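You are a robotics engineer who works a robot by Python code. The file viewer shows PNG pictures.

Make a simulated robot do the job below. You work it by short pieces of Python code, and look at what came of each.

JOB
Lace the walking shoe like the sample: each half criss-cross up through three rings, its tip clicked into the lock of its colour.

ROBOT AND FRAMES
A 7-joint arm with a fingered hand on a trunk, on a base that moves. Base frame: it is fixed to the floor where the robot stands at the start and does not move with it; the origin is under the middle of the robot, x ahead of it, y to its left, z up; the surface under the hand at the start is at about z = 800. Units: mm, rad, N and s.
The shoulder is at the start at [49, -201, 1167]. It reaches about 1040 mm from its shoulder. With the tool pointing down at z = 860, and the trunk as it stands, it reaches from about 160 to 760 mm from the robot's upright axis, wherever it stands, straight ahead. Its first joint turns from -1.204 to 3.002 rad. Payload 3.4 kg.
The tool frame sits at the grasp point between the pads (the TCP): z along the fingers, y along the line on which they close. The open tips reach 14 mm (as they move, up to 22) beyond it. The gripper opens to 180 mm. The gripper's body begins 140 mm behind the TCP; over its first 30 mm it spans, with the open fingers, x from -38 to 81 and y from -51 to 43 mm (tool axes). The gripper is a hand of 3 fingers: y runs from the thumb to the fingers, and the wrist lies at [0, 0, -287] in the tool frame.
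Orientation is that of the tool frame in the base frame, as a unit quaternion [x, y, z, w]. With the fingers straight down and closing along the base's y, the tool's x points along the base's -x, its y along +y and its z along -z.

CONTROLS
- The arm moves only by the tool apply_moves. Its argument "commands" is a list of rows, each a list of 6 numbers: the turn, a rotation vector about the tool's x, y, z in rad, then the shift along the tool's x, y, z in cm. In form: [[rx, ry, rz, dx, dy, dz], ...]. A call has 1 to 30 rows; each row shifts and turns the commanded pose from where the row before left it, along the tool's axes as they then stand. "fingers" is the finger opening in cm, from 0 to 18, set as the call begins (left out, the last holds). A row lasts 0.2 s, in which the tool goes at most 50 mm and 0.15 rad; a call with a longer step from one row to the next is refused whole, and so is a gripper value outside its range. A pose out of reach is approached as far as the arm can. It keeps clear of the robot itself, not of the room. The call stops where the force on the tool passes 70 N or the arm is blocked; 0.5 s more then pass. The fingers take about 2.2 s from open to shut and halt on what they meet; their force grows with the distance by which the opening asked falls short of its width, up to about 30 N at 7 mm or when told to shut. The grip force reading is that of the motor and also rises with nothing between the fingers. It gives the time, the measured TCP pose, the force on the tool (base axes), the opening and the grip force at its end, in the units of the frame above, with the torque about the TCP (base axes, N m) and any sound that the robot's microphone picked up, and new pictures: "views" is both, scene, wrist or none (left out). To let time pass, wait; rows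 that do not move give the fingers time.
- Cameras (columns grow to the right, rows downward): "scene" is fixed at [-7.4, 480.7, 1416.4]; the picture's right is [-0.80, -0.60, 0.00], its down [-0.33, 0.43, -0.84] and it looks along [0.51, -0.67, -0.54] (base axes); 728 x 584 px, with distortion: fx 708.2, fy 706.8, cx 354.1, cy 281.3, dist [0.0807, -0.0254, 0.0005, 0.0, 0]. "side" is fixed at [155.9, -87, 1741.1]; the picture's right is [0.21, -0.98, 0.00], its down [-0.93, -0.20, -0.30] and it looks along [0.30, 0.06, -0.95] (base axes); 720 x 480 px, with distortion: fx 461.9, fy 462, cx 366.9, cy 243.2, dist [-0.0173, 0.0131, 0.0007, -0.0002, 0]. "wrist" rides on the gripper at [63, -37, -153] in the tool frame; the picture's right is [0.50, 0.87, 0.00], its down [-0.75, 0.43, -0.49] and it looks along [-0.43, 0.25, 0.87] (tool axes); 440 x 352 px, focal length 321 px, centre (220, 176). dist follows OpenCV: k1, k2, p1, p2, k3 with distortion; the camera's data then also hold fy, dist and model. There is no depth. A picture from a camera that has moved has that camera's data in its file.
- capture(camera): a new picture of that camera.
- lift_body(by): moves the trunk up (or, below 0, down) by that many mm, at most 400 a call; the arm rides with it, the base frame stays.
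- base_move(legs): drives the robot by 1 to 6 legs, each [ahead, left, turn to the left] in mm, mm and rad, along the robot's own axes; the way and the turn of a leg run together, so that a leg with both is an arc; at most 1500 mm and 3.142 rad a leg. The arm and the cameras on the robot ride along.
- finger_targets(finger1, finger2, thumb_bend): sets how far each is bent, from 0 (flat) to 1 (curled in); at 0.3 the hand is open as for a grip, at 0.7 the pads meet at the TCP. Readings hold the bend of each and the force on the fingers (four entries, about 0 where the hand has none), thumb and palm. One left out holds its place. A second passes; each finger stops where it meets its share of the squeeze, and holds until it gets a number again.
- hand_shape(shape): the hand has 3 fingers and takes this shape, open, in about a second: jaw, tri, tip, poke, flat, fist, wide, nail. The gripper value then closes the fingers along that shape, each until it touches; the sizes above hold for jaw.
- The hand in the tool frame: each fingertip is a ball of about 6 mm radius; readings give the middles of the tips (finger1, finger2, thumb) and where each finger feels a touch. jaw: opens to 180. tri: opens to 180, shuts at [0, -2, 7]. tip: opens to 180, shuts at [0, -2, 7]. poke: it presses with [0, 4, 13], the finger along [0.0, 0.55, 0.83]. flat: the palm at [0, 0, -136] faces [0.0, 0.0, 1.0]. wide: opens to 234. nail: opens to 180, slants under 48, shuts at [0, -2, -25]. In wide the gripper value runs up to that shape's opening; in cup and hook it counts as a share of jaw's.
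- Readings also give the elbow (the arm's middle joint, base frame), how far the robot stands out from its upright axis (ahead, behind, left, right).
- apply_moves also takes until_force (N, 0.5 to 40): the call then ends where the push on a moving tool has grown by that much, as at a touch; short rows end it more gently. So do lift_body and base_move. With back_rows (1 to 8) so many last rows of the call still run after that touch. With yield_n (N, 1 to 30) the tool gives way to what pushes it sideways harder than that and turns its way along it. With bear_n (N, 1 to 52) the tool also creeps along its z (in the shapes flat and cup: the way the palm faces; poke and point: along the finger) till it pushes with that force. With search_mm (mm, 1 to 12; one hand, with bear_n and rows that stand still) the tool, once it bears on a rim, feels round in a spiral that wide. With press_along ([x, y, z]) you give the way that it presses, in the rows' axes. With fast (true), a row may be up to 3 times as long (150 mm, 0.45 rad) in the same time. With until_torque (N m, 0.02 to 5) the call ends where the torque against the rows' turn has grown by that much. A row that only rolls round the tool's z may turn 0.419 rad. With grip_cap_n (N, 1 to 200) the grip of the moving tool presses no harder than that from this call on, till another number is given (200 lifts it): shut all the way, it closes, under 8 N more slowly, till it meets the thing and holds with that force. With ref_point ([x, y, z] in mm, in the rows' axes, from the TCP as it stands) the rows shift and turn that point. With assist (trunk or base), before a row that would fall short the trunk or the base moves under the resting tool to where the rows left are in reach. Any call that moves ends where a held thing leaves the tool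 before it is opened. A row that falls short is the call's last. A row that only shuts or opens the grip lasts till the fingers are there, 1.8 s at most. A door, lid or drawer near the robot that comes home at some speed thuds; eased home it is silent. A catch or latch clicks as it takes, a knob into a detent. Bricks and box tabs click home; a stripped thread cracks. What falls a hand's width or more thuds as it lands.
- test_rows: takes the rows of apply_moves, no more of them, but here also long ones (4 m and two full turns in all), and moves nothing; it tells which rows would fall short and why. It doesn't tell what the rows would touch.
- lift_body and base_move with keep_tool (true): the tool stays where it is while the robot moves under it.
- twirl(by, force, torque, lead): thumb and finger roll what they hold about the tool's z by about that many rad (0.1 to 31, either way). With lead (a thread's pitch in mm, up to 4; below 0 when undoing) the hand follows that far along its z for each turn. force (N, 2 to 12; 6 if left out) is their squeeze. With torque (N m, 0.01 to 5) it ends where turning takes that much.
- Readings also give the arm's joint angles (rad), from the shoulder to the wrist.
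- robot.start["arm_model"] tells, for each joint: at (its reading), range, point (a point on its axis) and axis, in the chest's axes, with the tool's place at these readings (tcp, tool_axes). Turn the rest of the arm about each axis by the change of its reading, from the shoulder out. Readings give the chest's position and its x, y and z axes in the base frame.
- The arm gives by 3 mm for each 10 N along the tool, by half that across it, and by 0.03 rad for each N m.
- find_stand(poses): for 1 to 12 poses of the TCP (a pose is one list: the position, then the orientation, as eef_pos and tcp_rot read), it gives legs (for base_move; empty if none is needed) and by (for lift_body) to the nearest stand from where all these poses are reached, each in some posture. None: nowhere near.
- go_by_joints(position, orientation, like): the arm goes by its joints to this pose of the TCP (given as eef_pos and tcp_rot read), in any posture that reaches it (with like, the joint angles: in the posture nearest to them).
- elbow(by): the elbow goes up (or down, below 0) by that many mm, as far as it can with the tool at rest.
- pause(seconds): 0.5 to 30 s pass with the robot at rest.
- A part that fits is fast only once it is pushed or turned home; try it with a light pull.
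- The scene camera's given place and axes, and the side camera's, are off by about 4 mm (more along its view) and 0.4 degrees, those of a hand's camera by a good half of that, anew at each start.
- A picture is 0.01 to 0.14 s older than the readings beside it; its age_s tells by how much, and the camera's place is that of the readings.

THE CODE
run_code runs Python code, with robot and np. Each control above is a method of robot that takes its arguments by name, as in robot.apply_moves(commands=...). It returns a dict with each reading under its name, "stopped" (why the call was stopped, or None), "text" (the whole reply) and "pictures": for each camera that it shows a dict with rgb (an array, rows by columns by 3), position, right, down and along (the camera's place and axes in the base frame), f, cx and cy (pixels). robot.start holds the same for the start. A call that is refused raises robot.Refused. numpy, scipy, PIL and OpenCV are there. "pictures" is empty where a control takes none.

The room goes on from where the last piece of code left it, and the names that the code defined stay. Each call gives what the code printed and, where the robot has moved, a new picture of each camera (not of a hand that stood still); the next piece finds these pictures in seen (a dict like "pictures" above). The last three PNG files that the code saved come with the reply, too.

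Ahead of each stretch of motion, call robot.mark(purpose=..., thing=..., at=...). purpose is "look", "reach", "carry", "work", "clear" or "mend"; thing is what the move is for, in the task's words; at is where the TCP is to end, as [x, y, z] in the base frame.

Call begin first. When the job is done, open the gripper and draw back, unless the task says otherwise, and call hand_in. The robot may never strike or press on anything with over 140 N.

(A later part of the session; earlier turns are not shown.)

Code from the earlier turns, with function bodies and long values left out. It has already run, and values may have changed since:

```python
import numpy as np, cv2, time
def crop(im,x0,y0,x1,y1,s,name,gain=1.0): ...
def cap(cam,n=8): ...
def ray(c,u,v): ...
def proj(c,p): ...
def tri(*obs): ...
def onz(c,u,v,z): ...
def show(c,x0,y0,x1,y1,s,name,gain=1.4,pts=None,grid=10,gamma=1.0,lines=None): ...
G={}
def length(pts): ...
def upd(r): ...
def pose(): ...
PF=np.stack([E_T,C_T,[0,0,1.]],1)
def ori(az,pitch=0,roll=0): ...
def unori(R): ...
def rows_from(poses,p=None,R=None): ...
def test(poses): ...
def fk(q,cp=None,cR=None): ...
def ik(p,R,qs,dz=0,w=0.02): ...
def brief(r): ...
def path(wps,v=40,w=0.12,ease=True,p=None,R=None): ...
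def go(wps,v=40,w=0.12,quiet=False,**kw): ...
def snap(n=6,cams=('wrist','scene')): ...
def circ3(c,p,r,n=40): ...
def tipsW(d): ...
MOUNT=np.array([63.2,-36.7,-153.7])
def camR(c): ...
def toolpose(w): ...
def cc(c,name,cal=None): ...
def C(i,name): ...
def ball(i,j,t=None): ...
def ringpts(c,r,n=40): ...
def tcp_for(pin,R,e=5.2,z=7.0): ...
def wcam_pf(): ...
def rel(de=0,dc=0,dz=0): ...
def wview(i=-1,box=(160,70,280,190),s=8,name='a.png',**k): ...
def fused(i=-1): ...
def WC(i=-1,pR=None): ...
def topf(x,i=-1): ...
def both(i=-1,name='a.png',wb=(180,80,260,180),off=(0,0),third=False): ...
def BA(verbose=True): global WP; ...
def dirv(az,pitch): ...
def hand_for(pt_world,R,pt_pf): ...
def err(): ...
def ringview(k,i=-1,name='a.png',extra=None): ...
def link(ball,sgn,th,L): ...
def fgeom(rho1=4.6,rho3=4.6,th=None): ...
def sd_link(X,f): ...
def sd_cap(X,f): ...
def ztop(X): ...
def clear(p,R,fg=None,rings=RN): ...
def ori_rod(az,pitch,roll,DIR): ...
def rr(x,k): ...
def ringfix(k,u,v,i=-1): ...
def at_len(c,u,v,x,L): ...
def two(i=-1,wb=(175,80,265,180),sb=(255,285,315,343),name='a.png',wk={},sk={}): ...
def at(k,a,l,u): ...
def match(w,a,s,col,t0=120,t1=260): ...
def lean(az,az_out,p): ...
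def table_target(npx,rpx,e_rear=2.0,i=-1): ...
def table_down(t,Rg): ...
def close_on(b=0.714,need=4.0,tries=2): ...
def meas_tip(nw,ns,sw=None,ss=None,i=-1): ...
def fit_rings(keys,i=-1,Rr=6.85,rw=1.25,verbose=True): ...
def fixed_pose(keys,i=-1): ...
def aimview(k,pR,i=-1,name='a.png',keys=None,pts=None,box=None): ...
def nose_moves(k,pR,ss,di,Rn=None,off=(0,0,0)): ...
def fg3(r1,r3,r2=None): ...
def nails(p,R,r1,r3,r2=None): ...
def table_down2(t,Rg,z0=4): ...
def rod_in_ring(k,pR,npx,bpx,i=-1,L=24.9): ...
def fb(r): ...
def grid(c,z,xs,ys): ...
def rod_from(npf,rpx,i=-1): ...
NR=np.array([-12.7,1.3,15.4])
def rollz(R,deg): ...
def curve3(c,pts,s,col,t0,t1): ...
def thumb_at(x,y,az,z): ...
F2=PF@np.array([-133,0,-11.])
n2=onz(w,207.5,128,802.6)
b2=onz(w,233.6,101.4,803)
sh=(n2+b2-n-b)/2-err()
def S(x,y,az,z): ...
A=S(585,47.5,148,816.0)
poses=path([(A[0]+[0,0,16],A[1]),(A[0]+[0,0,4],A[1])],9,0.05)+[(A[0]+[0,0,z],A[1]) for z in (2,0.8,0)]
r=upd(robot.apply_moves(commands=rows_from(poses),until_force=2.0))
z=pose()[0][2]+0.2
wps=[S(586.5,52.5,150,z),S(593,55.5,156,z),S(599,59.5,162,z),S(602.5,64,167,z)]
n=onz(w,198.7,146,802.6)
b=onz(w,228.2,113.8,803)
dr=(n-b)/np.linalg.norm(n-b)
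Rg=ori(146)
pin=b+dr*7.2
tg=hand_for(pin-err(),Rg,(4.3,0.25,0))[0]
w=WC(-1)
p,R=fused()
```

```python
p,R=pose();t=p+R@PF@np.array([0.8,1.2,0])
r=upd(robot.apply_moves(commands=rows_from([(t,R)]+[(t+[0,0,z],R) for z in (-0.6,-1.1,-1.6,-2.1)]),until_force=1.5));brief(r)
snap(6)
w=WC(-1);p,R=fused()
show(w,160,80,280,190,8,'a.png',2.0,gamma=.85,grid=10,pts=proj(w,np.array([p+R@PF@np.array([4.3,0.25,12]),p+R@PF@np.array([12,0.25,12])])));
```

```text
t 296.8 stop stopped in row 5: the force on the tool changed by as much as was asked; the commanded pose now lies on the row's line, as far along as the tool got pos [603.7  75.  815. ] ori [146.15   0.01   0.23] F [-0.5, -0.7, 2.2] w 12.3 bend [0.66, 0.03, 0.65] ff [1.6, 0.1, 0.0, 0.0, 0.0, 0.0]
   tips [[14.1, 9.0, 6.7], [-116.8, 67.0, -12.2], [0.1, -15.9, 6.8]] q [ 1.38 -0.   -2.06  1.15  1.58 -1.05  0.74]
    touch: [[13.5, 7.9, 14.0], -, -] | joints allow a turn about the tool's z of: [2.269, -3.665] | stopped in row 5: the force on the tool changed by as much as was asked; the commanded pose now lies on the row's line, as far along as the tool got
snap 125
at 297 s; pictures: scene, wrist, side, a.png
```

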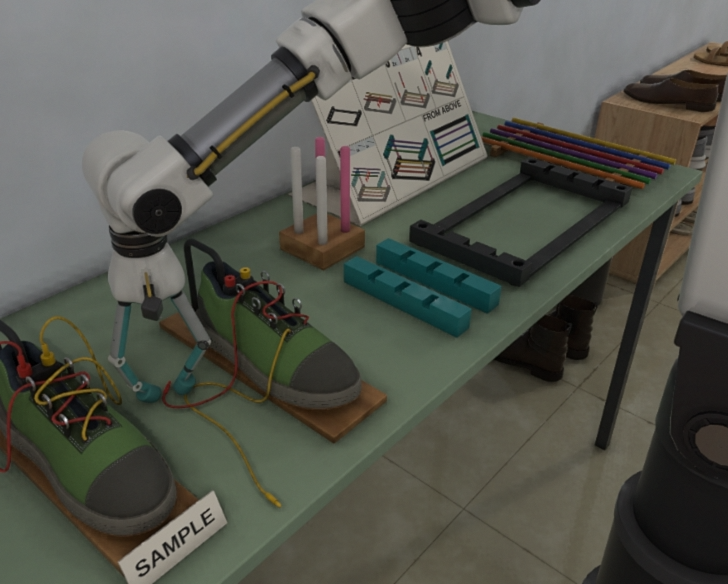

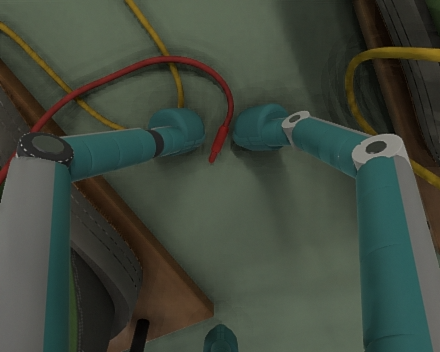

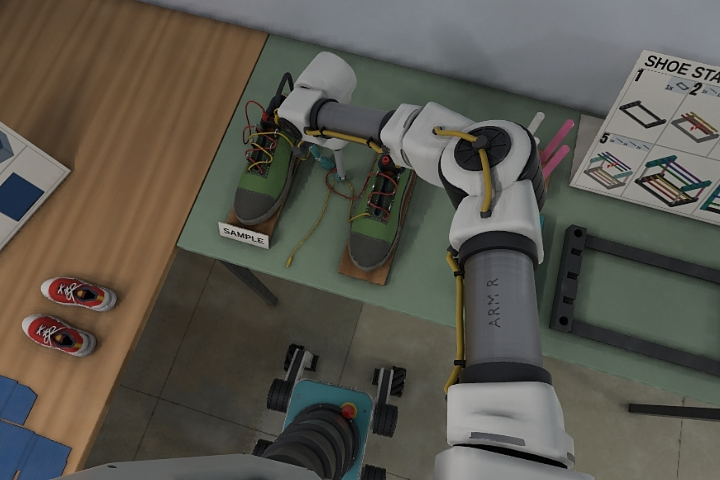

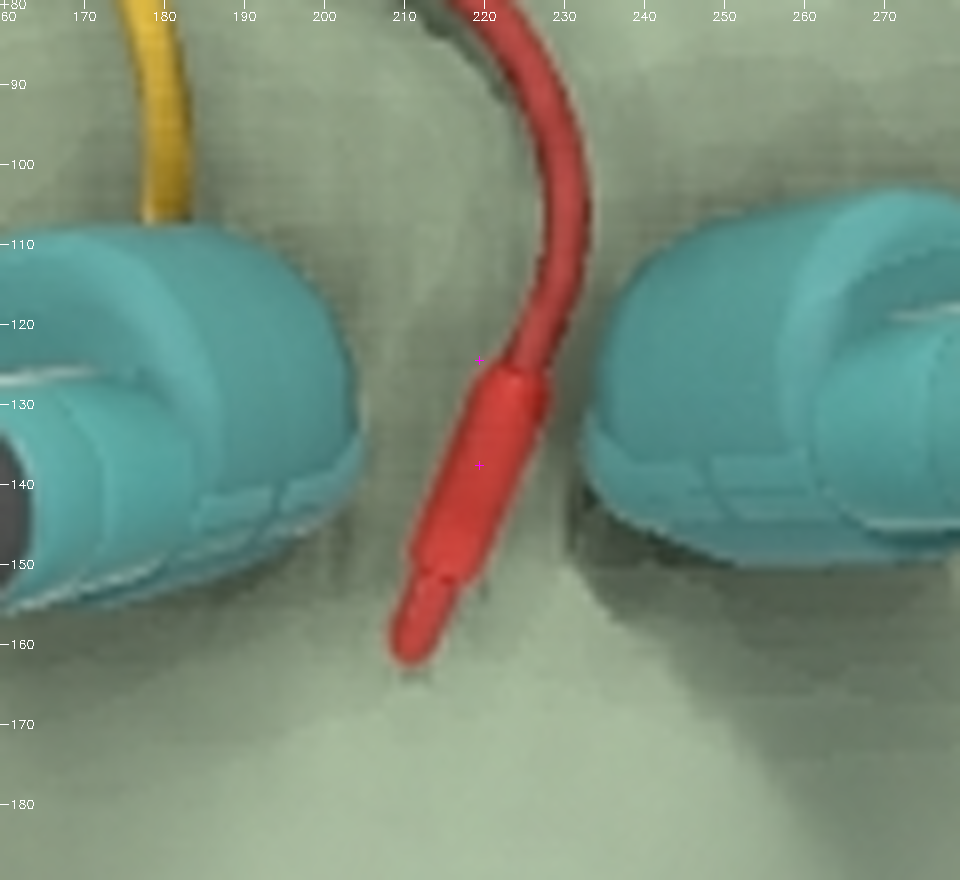

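```python
p,R=pose()
r=upd(robot.apply_moves(commands=rows_from([(p+[0,0,0.8],R)])));fb(r)
r=upd(robot.finger_targets(finger1=0.715,thumb_bend=0.715));fb(r)
snap(4)
p,R=pose()
robot.mark(purpose='carry',thing='red tip to the red lock',at=[584,-43,935])
r=go([(p+[0,0,5],R),(p+[-2,0,20],R)],7,0.1,quiet=True);fb(r)
snap(8)
p,R=fused();u,v=proj(C(-1,'scene'),p+R@PF@NR)
two(wb=(175,100,265,190),sb=(u-30,v-30,u+30,v+30))
```

```text
297.7 None [0.66, 0.03, 0.65] [1.9, 0.0, 0.1, 0.0, 0.0, 0.1] [[7.7, 14.8, 6.7], [-134.7, -0.4, -12.2], [8.0, -13.7, 6.8]] [[8.1, 14.2, 14.8], None, None]
299.1 None [0.7, 0.03, 0.72] [1.4, 0.1, 0.0, 0.0, 1.0, 0.1] [[1.3, 5.3, 5.9], [-134.7, -0.4, -12.2], [2.0, -5.1, 5.8]] [[3.1, 1.9, 11.8], None, [1.3, -0.5, 9.5]]
snap 126
300.4 None [0.71, 0.03, 0.7] [2.8, 0.0, 0.0, 0.0, 3.3, 0.0] [[-1.2, 6.5, 5.9], [-134.7, -0.4, -12.2], [1.7, -3.2, 6.9]] [[1.7, 2.4, 13.0], None, [3.1, -1.6, 12.6]]
snap 127
at 300 s; pictures: scene, wrist, side, a.png
```

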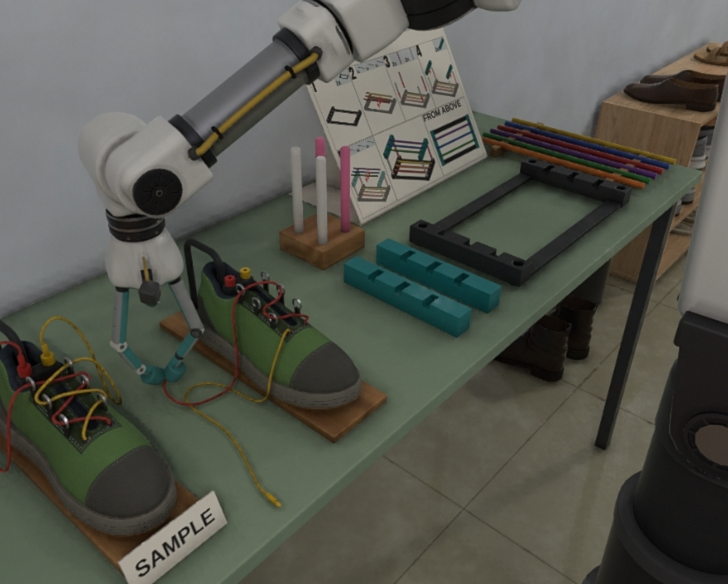

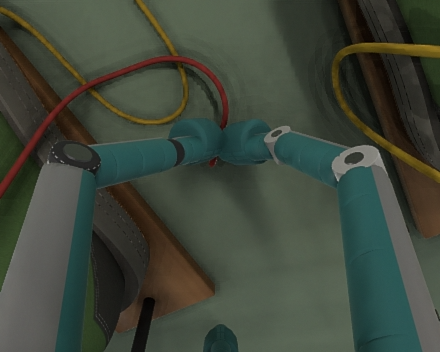

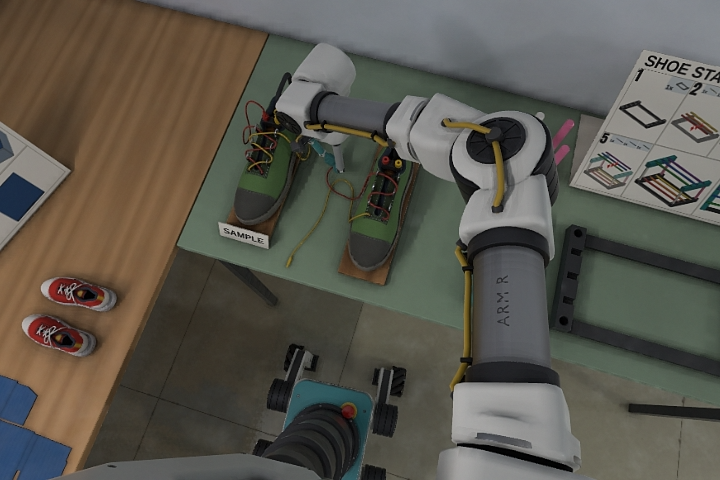

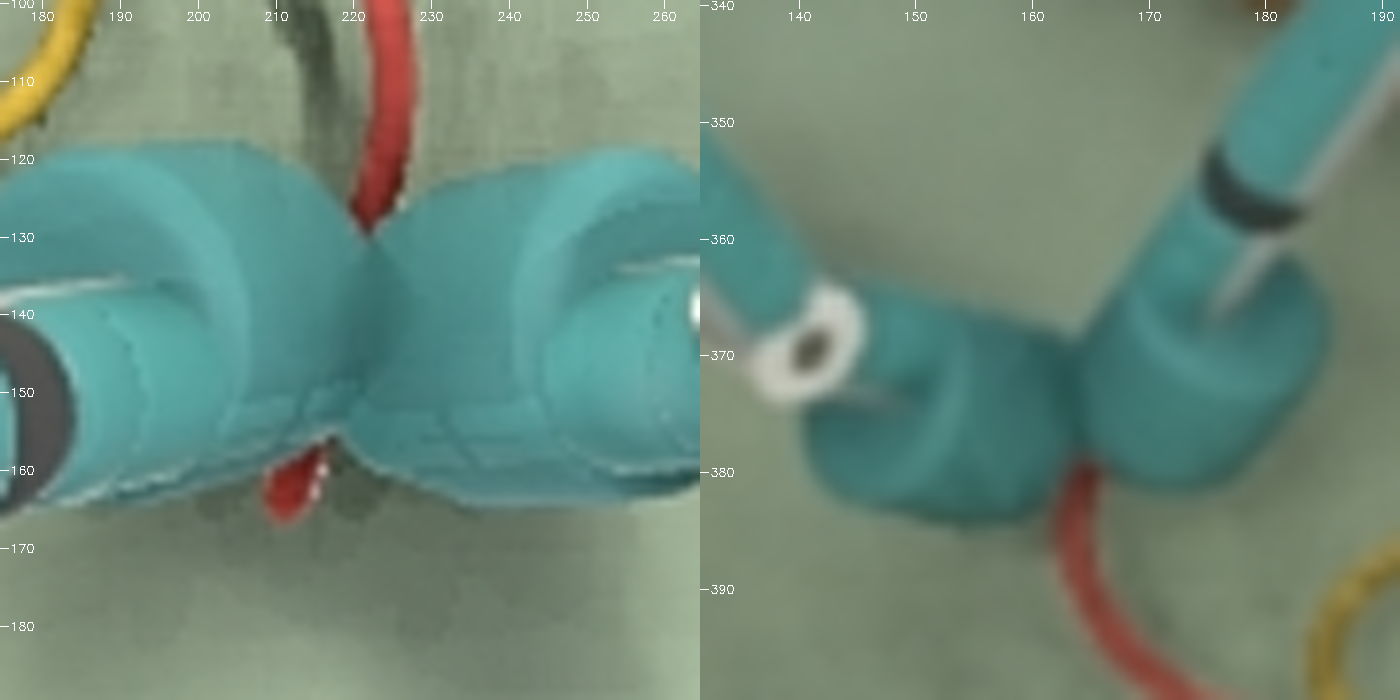

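```python
p,R=pose()
t=np.array([606,66,816.3]);Rd=ori(171,0,-1.5)
robot.mark(purpose='mend',thing='red tip, set down to grip anew',at=[float(x) for x in t])
r=go([(t+[0,1,9],Rd),(t,Rd)],6,0.12,quiet=True);fb(r)
r=upd(robot.finger_targets(finger1=0.675,thumb_bend=0.675));fb(r)
snap(8)
w=WC(-1);p,R=fused()
show(w,160,80,280,190,8,'a.png',2.0,gamma=.85,grid=10,pts=proj(w,np.array([p+R@PF@np.array([4.3,0.25,12]),p+R@PF@np.array([12,0.25,12])])));
```

```text
302.2 None [0.71, 0.03, 0.7] [2.9, 0.1, 0.0, 0.0, 3.9, 0.0] [[-1.2, 6.5, 5.9], [-134.7, -0.4, -12.2], [1.7, -3.2, 6.9]] [[2.3, 2.5, 13.5], None, [4.3, -1.6, 12.0]]
303.3 None [0.67, 0.03, 0.67] [0.0, 0.1, 0.0, 0.1, 0.0, 0.0] [[6.3, 12.9, 7.3], [-134.7, -0.4, -12.2], [6.2, -9.8, 5.8]] []
snap 128
at 303 s; pictures: scene, wrist, side, a.png
```

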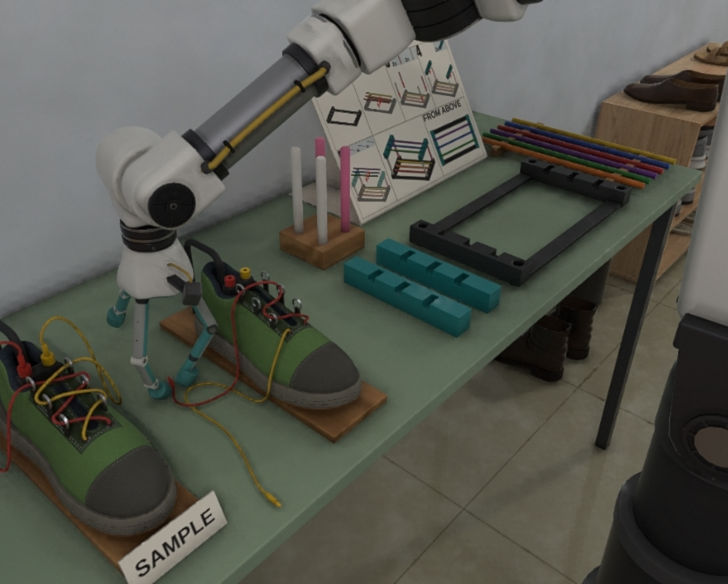

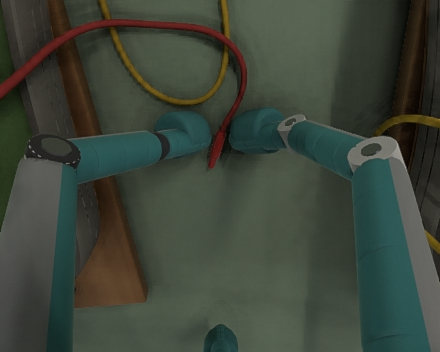

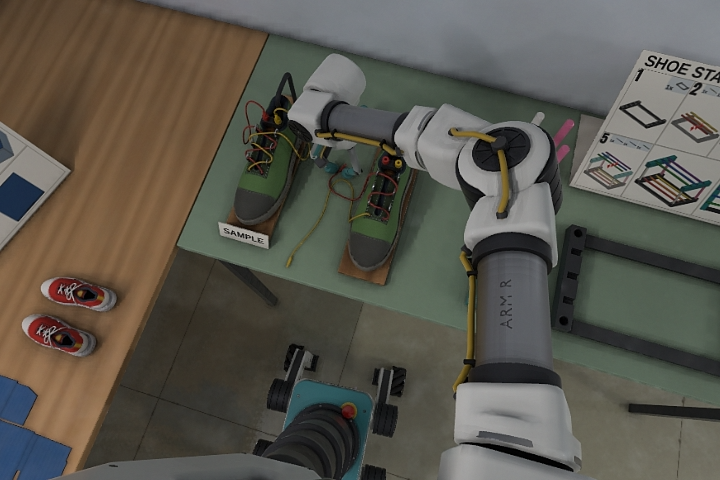

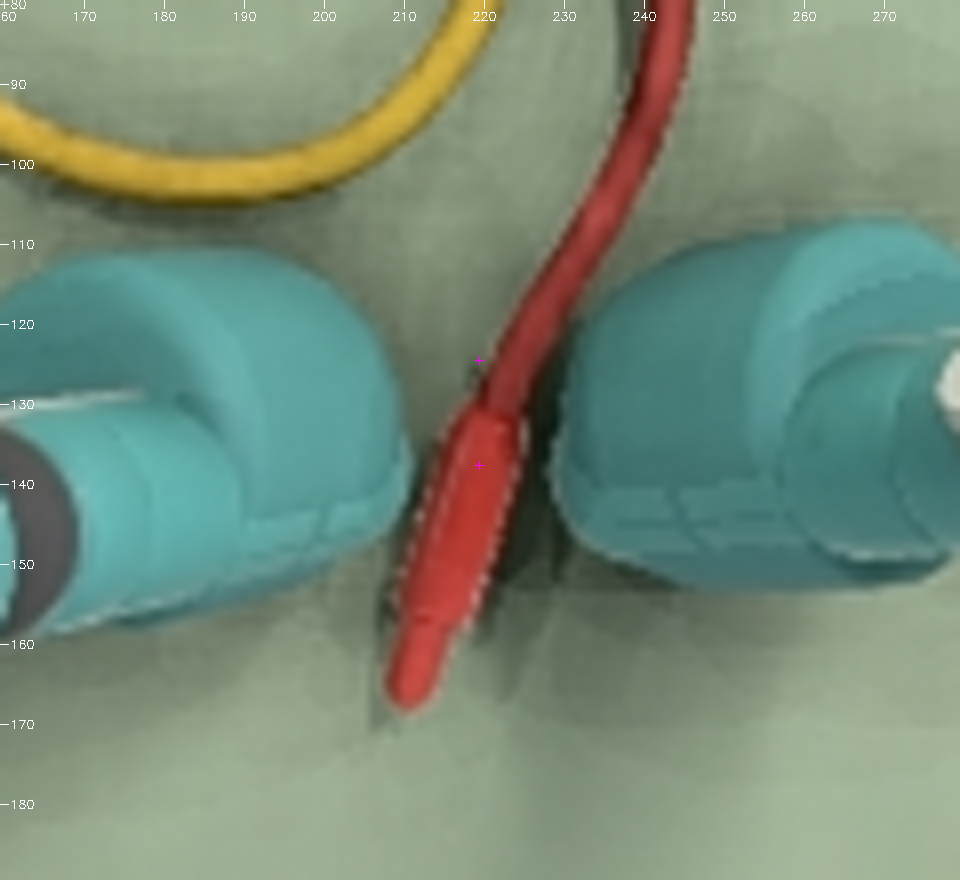

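```python
n=onz(w,210.0,168.0,802.6);b=onz(w,221.6,130.0,803);dr=(n-b)/np.linalg.norm(n-b);hd=np.degrees(np.arctan2(dr[1],dr[0]))%360;print(n,b,np.linalg.norm(n-b),hd)
def rev_target(n,b,pitch=13,back=7.8,daz=0,corner=(9.8,0,15.1)):
    dr=(n-b)/np.linalg.norm(n-b);hd=np.degrees(np.arctan2(dr[1],dr[0]))%360
    Rg=ori((hd+180+daz)%360,pitch,-1.5)
    t=hand_for(b+dr*back,Rg,(4.3,0.1,7.0))[0]
    t[2]=800.1-(Rg@PF@np.array(corner))[2]
    return t-err(),Rg
tg,Rg=rev_target(n,b);print(tg,pose()[0],'mid',tg+Rg@PF@np.array([31,54,-62]),'cam',tg+Rg@MOUNT)
robot.mark(purpose='reach',thing='red tip on the table',at=[float(x) for x in tg])
go([(tg+[0,0,1.8],Rg)],4,0.1)
snap(8)
w=WC(-1);p,R=fused()
show(w,160,80,280,190,8,'a.png',2.0,gamma=.85,grid=10,pts=proj(w,np.array([n,b,b+dr*7.8])));
print(topf(n),topf(b),topf(b+dr*7.8))
```

```text
[619.09  60.24 802.6 ] [596.58  70.83 803.  ] 24.886864100682004 334.8042393995951
[605.44  65.36 816.89] [604.6  66.9 814.7] mid [587.5  131.67 871.68] cam [507.94 106.58 950.15]
t 304.8 stop None pos [605.2  65.6 819.8] ori [155.19  12.72  -1.61] F [0.4, 0.4, 0.9] w 7.5 bend [0.67, 0.03, 0.67] ff [0.0, 0.1, 0.1, 0.0, 0.0, 0.1]
   tips [[10.7, 7.6, 6.8], [-116.8, 67.0, -12.2], [-0.2, -13.4, 7.6]] q [ 1.43  0.04 -2.18  1.39  1.25 -0.99  0.95]
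    joints allow a turn about the tool's z of: [2.967, -4.014]
snap 129
[-10.43   0.05  20.25] [13.76  0.37 14.39] [ 6.18  0.27 16.23]
at 305 s; pictures: scene, wrist, side, a.png
```

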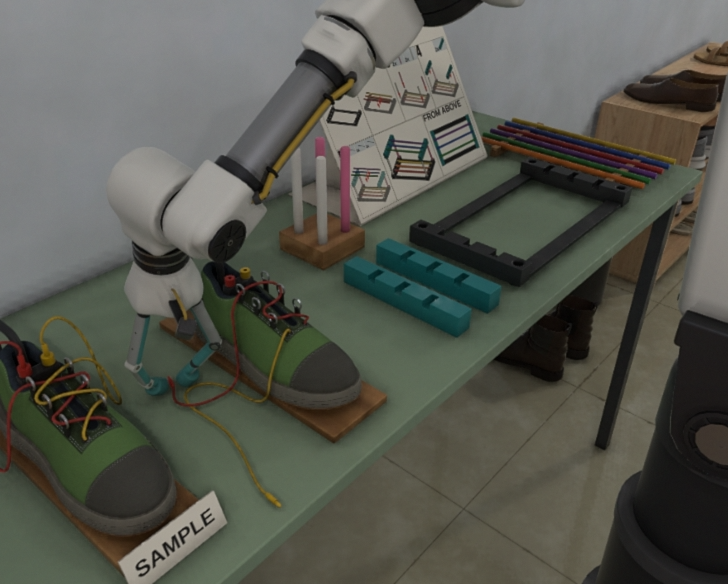

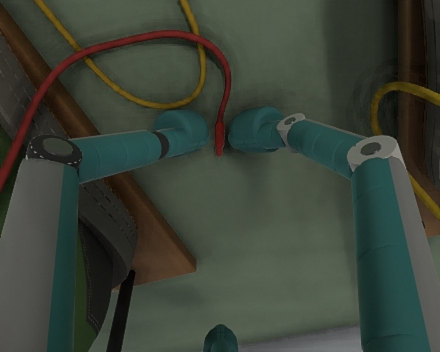

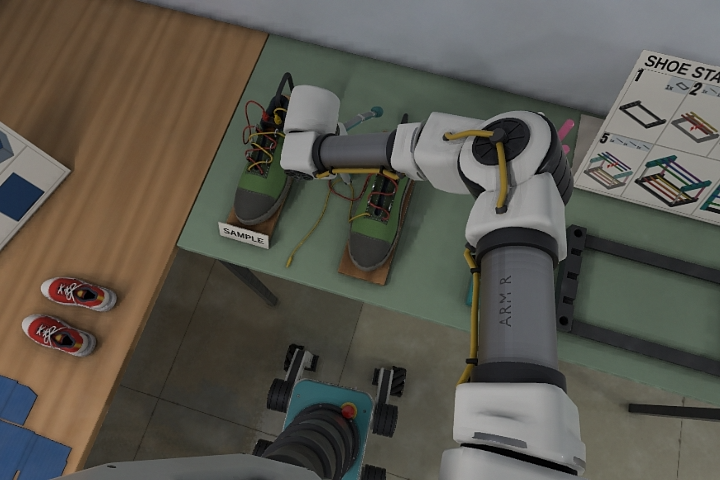

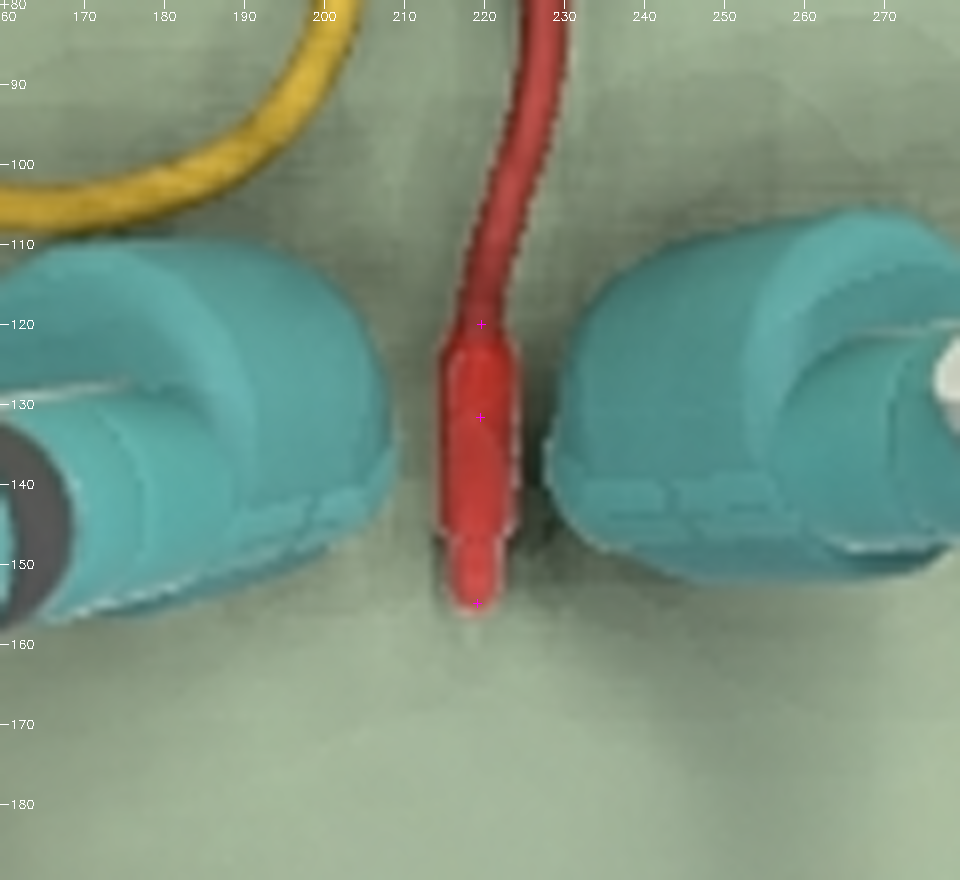

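```python
r=upd(robot.finger_targets(finger1=0.687,thumb_bend=0.687));fb(r)
p,R=pose();t=p+R@PF@np.array([0,0.3,0])
r=upd(robot.apply_moves(commands=rows_from([(t+[0,0,z],R) for z in (-1,-1.8,-2.4,-2.9,-3.4,-3.9,-4.4)]),until_force=1.5));brief(r);fb(r)
snap(6)
w=WC(-1);p,R=fused()
show(w,160,80,280,190,8,'a.png',2.0,gamma=.85,grid=10,pts=proj(w,np.array([n,b,b+dr*7.8])));
print(topf(n),topf(b),topf(b+dr*7.8))
```

```text
305.6 None [0.68, 0.03, 0.68] [0.0, 0.0, 0.0, 0.0, 0.0, 0.0] [[5.6, 9.0, 7.2], [-134.7, -0.4, -12.2], [5.2, -9.6, 7.9]] []
t 308.0 stop stopped in row 7: the force on the tool changed by as much as was asked; the commanded pose now lies on the row's line, as far along as the tool got pos [606.6  66.5 816.1] ori [155.18  12.72  -1.73] F [0.8, 0.7, 3.9] w 4.2 bend [0.68, 0.03, 0.69] ff [0.1, 0.1, 0.0, 0.0, 3.1, 0.0]
   tips [[8.7, 6.0, 7.6], [-116.8, 67.0, -12.2], [-0.3, -10.9, 7.9]] q [ 1.42  0.04 -2.18  1.38  1.25 -0.99  0.94]
    touch: [-, -, [4.4, -13.1, 14.4]] | joints allow a turn about the tool's z of: [2.967, -4.014] | stopped in row 7: the force on the tool changed by as much as was asked; the commanded pose now lies on the row's line, as far along as the tool got
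308.0 stopped in row 7: the force on the tool changed by as much as was asked; the commanded pose now lies on the row's line, as far along as the tool got [0.68, 0.03, 0.69] [0.1, 0.1, 0.0, 0.0, 3.1, 0.0] [[4.5, 9.5, 7.6], [-134.7, -0.4, -12.2], [5.2, -9.6, 7.9]] [None, None, [10.4, -9.1, 14.4]]
snap 130
[-10.59  -0.78  16.71] [13.6  -0.45 10.85] [ 6.02 -0.55 12.69]
at 308 s; pictures: scene, wrist, side, a.png
```

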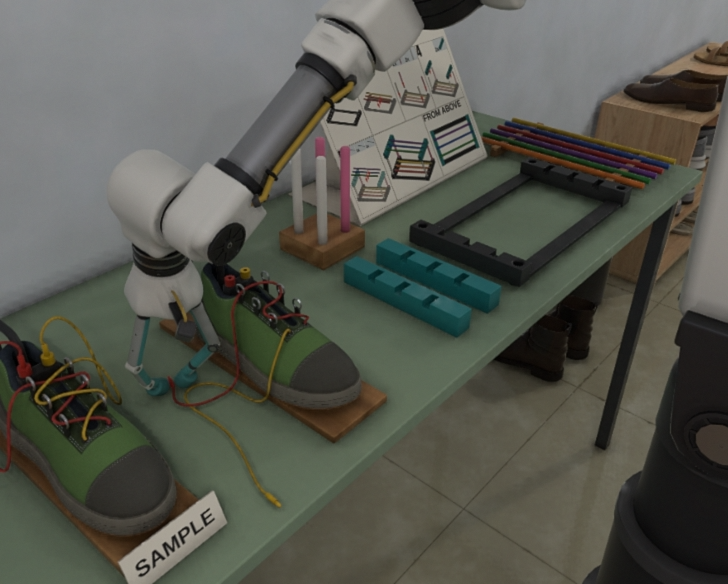

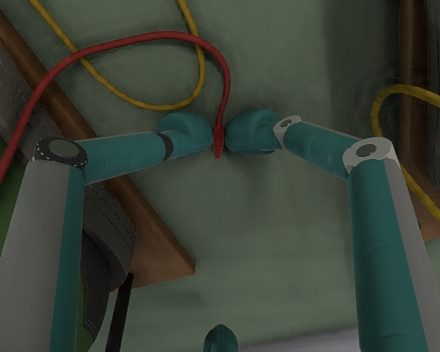

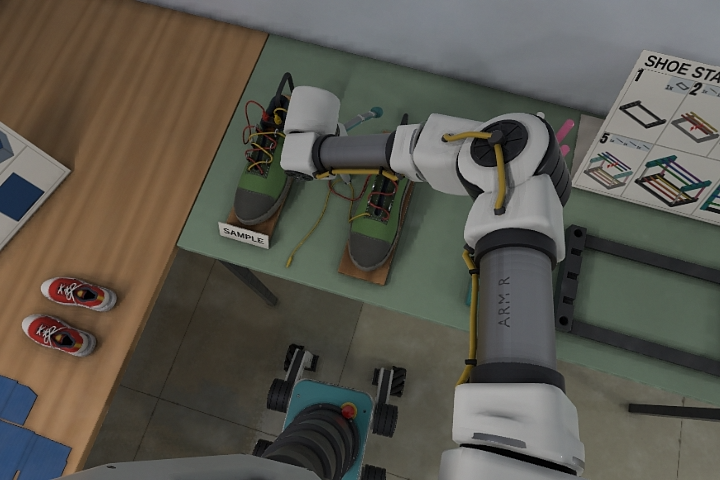

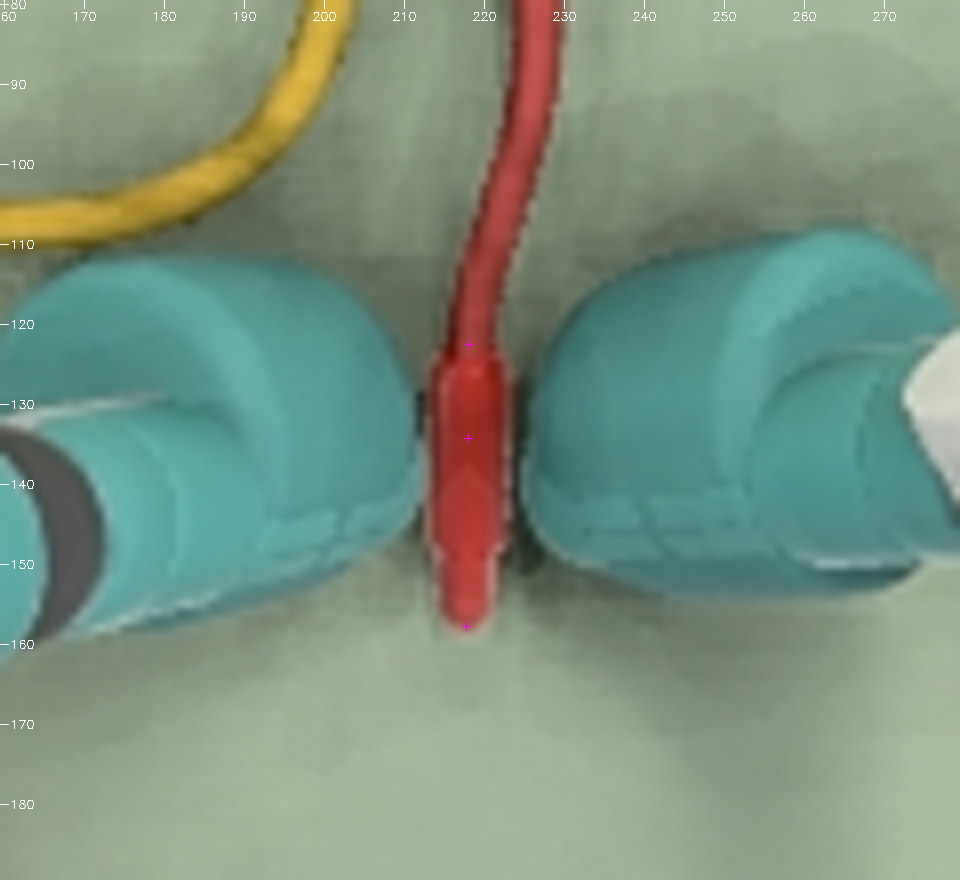

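```python
p,R=pose()
r=upd(robot.apply_moves(commands=rows_from([(p+[0,0,0.7],R)]*2)));fb(r);print(r['force'])
```

```text
309.1 None [0.68, 0.03, 0.69] [0.1, 0.1, 0.1, 0.1, 0.1, 0.0] [[4.5, 9.5, 7.6], [-134.7, -0.4, -12.2], [4.7, -8.0, 8.4]] []
[0.0, 0.3, 0.3]
at 309 s; pictures: scene, wrist, side
```

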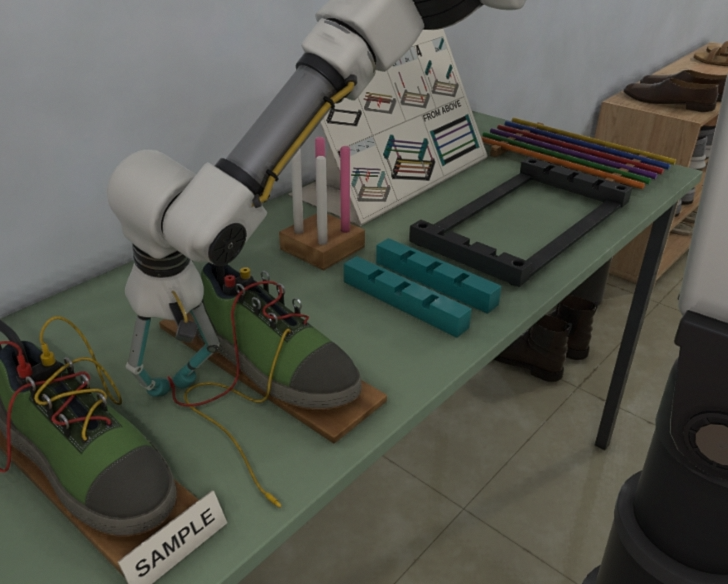

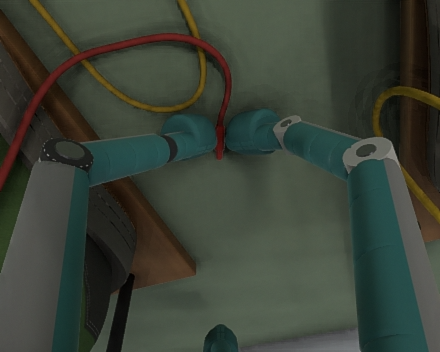

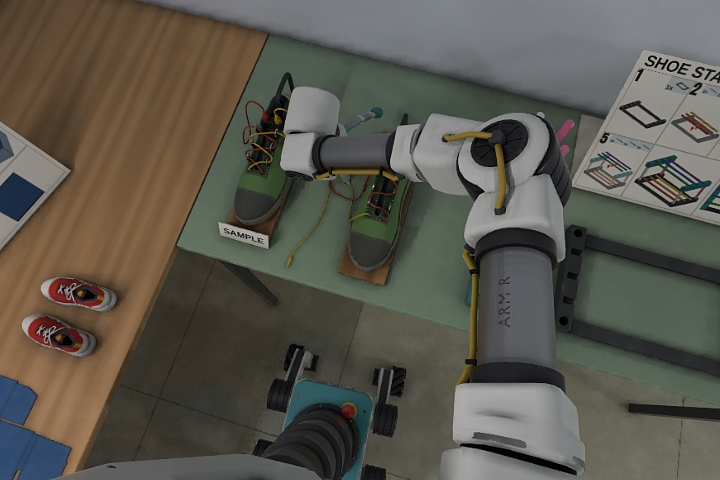

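```python
r=upd(robot.finger_targets(finger1=0.715,thumb_bend=0.715));fb(r)
snap(6)
w=WC(-1);p,R=fused()
show(w,170,100,270,190,8,'a.png',2.0,gamma=.85,grid=10,pts=proj(w,np.array([n,b])));
```

```text
310.1 None [0.71, 0.03, 0.71] [4.8, 0.0, 0.0, 0.0, 4.9, 0.0] [[2.2, 4.6, 5.5], [-134.7, -0.4, -12.2], [1.8, -3.7, 5.6]] [[3.5, 2.9, 13.7], None, [4.3, -2.3, 11.4]]
snap 131
at 310 s; pictures: scene, wrist, side, a.png
```

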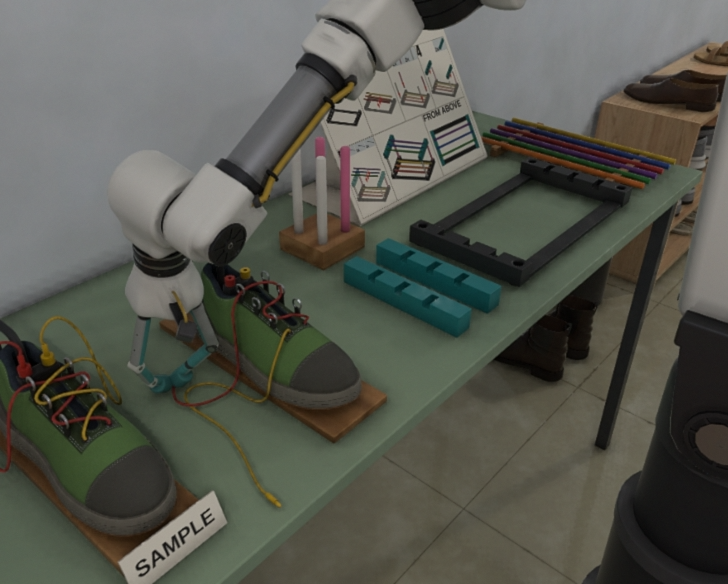

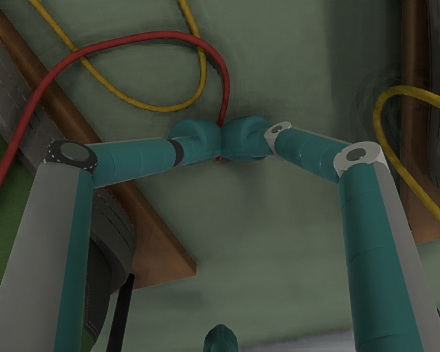

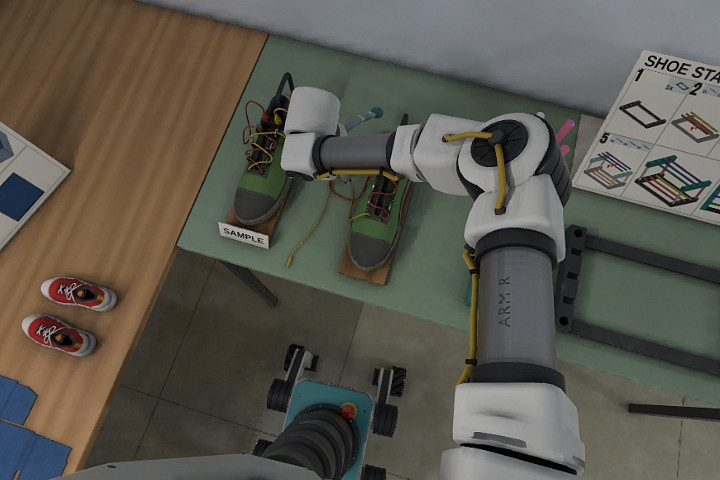

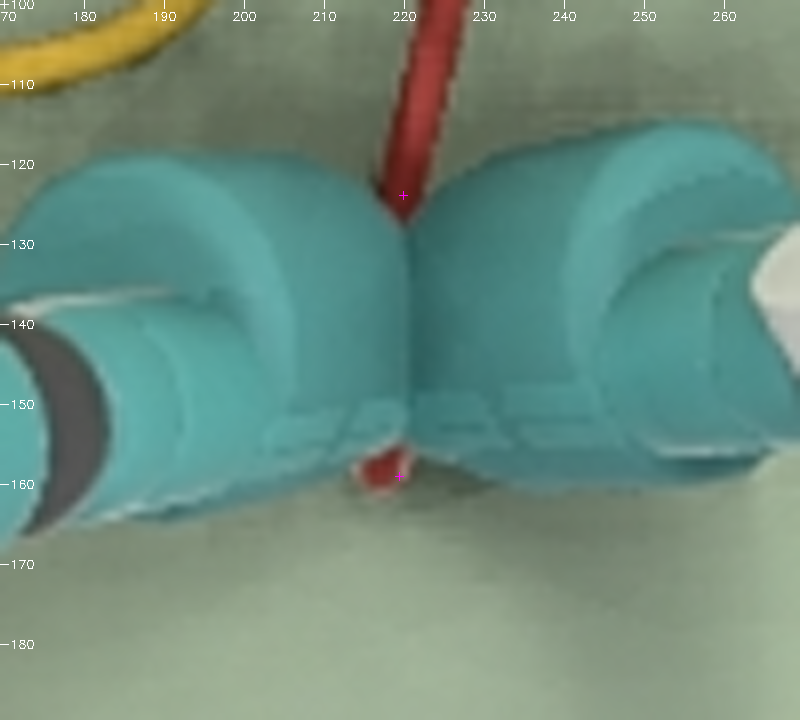

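```python
p,R=pose()
robot.mark(purpose='carry',thing='red tip to the red lock',at=[584,-43,935])
r=go([(p+[0,0,6],R),(np.array([603,64,850.]),ori(150,9,-1))],9,0.1,quiet=True);fb(r)
snap(8)
p,R=fused();u,v=proj(C(-1,'scene'),p+R@PF@NR)
two(wb=(175,100,265,190),sb=(u-30,v-30,u+30,v+30))
```

```text
311.6 None [0.71, 0.03, 0.71] [4.7, 0.1, 0.1, 0.0, 5.0, 0.0] [[2.2, 4.6, 5.5], [-134.7, -0.4, -12.2], [1.8, -3.7, 5.6]] [[4.9, 2.9, 13.2], None, [4.0, -1.6, 12.0]]
snap 132
at 312 s; pictures: scene, wrist, side, a.png
```

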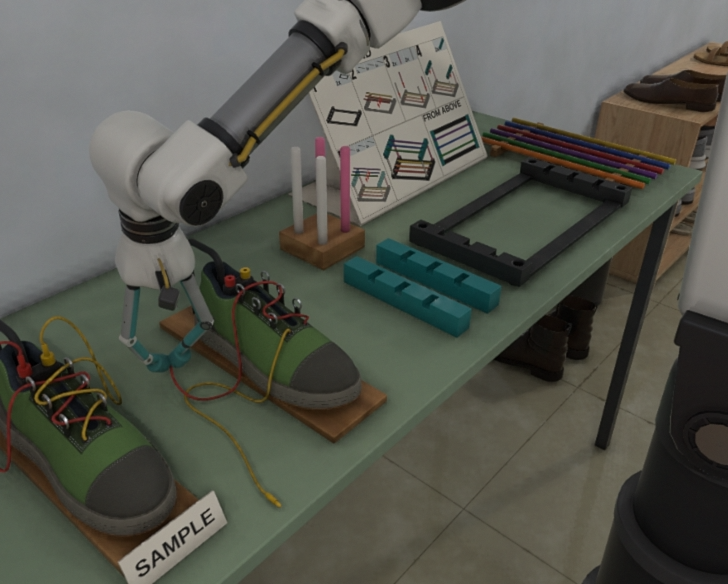

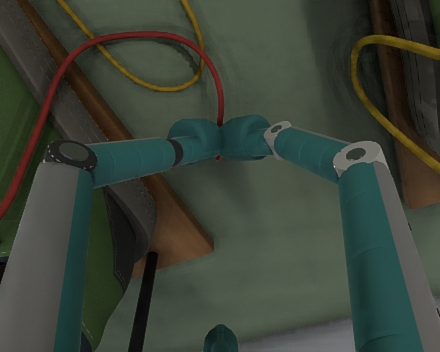

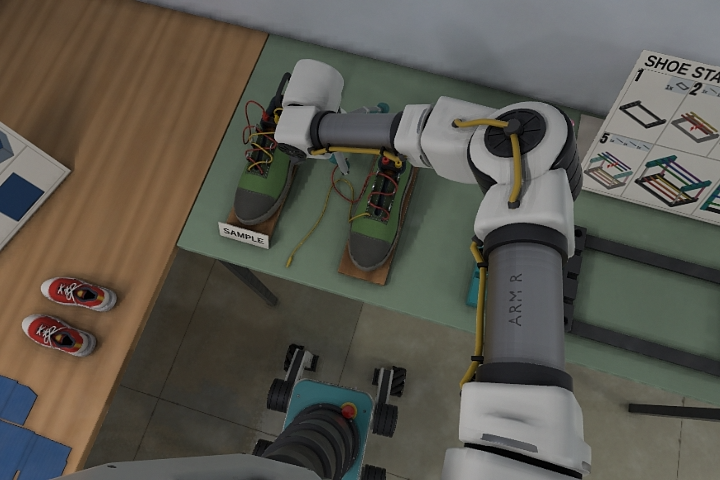

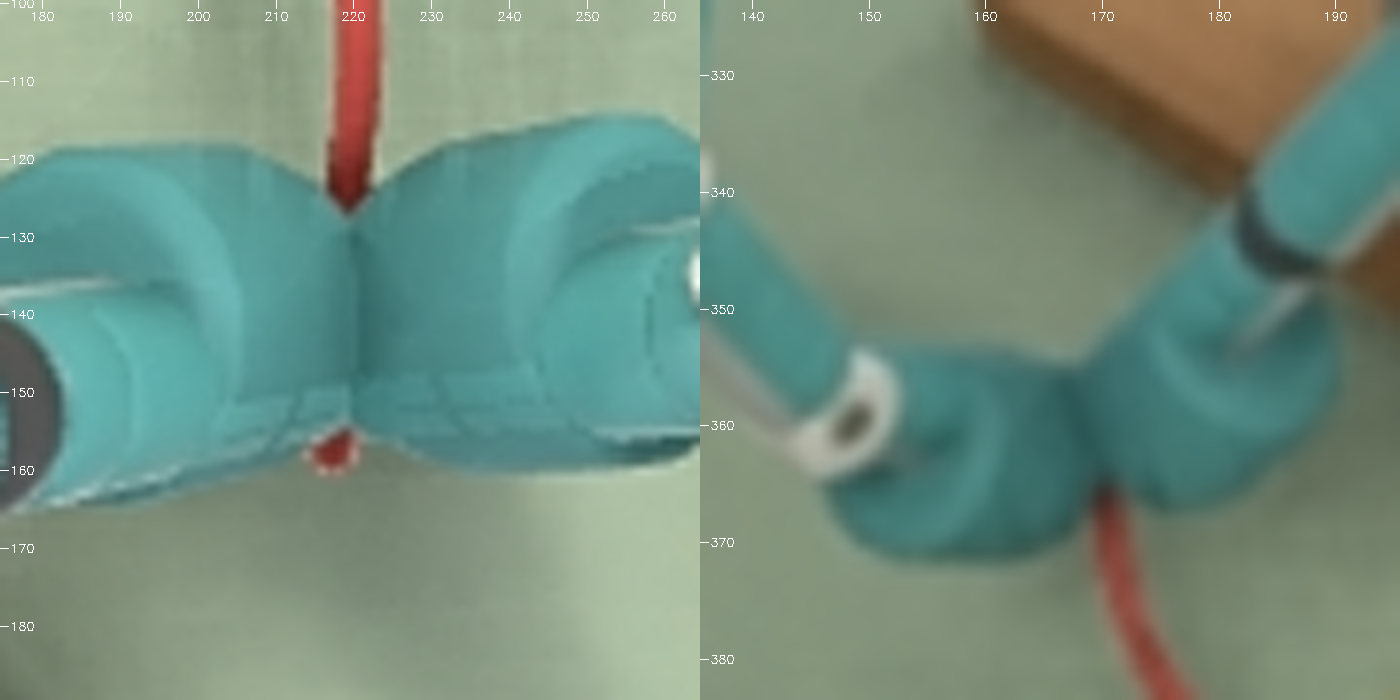

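```python
NR=np.array([-12.3,-1.0,16.7])
wps=[(np.array([597,58,965.]),ori(140,3)),(np.array([590,40,1010.]),ori(124,-12)),(np.array([584,10,1030.]),ori(103,-32)),hand_for(G['lockR']+[0,-3,72],ori(86,-55),NR),hand_for(G['lockR']+[0,-1,28],ori(84,-70),NR)]
F2=PF@np.array([-134.7,-0.4,-12.2])
for q,Q in path(wps,25,0.13): print(q.round(0),unori(Q).round(0),'f2',(q+Q@F2).round(0))
print(robot.test_rows(commands=rows_from(wps))['text'])
```

```text
[604.  63. 862.] [149.   8.  -1.] f2 [716.  -5. 894.]
[602.  62. 886.] [147.   7.  -1.] f2 [712. -11. 915.]
[601.  61. 910.] [145.   6.  -0.] f2 [709. -16. 936.]
[599.  60. 934.] [143.   5.  -0.] f2 [705. -22. 957.]
[597.  58. 958.] [141.   3.  -0.] f2 [701. -27. 978.]
[595.  54. 975.] [136.  -0.  -0.] f2 [693. -39. 986.]
[593.  48. 990.] [131.  -5.  -1.] f2 [682. -54. 990.]
[ 591.   42. 1005.] [126. -10.  -0.] f2 [670. -67. 993.]
[ 589.   35. 1013.] [121. -15.  -1.] f2 [657. -79. 990.]
[ 588.   28. 1018.] [116. -20.  -1.] f2 [644. -90. 983.]
[ 586.   20. 1023.] [111. -25.  -1.] f2 [630. -99. 977.]
[ 585.   13. 1028.] [105. -30.  -0.] f2 [ 616. -106.  971.]
[ 584.    2. 1028.] [101. -35.  -1.] f2 [ 606. -113.  960.]
[ 585.  -11. 1024.] [ 97. -41.  -1.] f2 [ 597. -119.  945.]
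[ 585.  -24. 1020.] [ 93. -47.  -1.] f2 [ 589. -124.  930.]
[ 585.  -37. 1017.] [ 88. -53.  -0.] f2 [ 582. -128.  917.]
[ 585.  -42. 1002.] [ 86. -59.  -0.] f2 [ 579. -121.  892.]
[585. -44. 980.] [ 85. -66.  -0.] f2 [ 578. -108.  861.]
[585. -44. 969.] [ 84. -70.  -0.] f2 [ 578. -102.  847.]
every row is in reach
fingertips at the last pose, as now bent (base frame): [[588.0, -38.0, 969.0], [577.0, -101.0, 848.0], [580.0, -37.0, 969.0]]
at 312 s; pictures: scene, wrist, side
```

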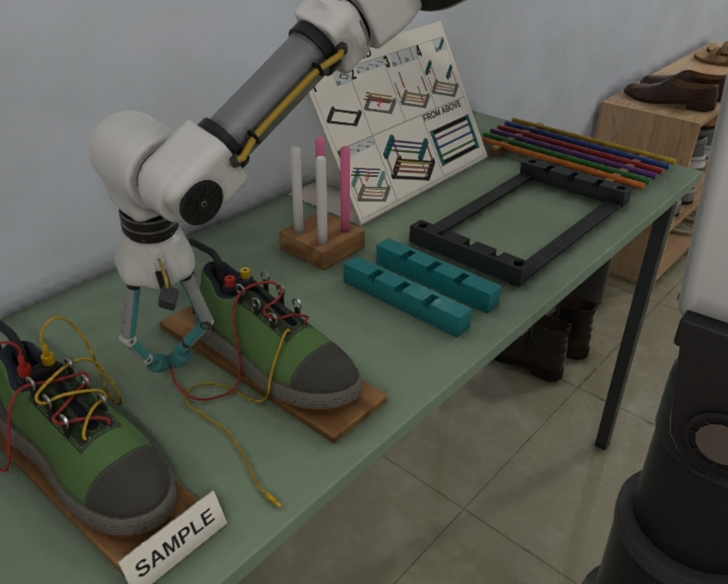

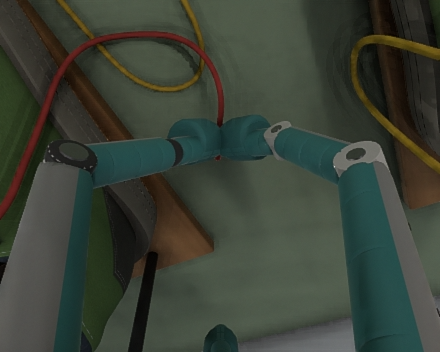

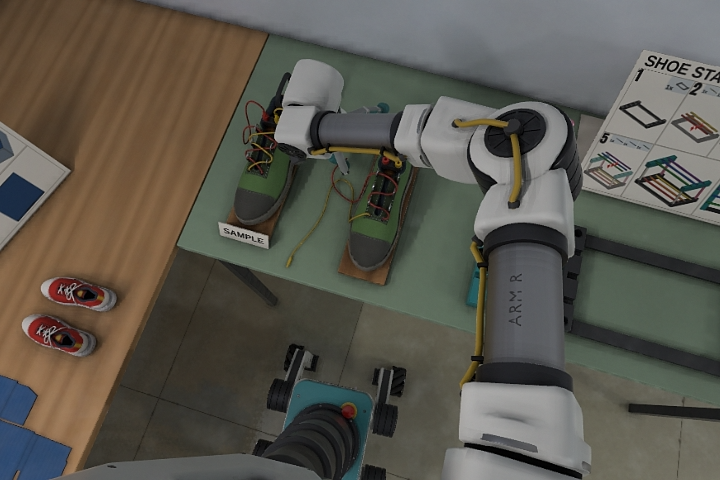

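```python
r=go(wps,25,0.12);fb(r)
snap(12)
p,R=fused();s=C(-1,'scene');u,v=proj(s,G['lockR']);w=WC(-1)
two(wb=(175,120,265,220),sb=(u-30,v-50,u+40,v+20),wk=dict(pts=proj(w,np.array([G['lockR'],G['lockY'],p+R@PF@NR]))),sk=dict(pts=proj(s,np.array([G['lockR'],G['lockY'],p+R@PF@NR]))))
```

```text
t 316.1 stop None pos [582.3 -44.9 968.6] ori [ 83.93 -69.96   0.28] F [0.1, 1.1, 0.6] w 0.0 bend [0.71, 0.03, 0.71] ff [4.8, 0.0, 0.0, 0.1, 5.4, 0.0]
   tips [[4.2, 2.9, 5.5], [-116.8, 67.0, -12.2], [-0.3, -4.1, 5.6]] q [ 0.99  0.84 -1.32  1.49  2.49 -0.8   0.55]
    touch: [[5.8, -1.2, 12.6], -, [3.7, -3.5, 10.9]] | joints allow a turn about the tool's z of: [2.618, -3.84]
316.1 None [0.71, 0.03, 0.71] [4.8, 0.0, 0.0, 0.1, 5.4, 0.0] [[2.2, 4.6, 5.5], [-134.7, -0.4, -12.2], [1.8, -3.7, 5.6]] [[5.6, 1.9, 12.6], None, [5.0, -1.2, 10.9]]
snap 133
at 316 s; pictures: scene, wrist, side, a.png
```

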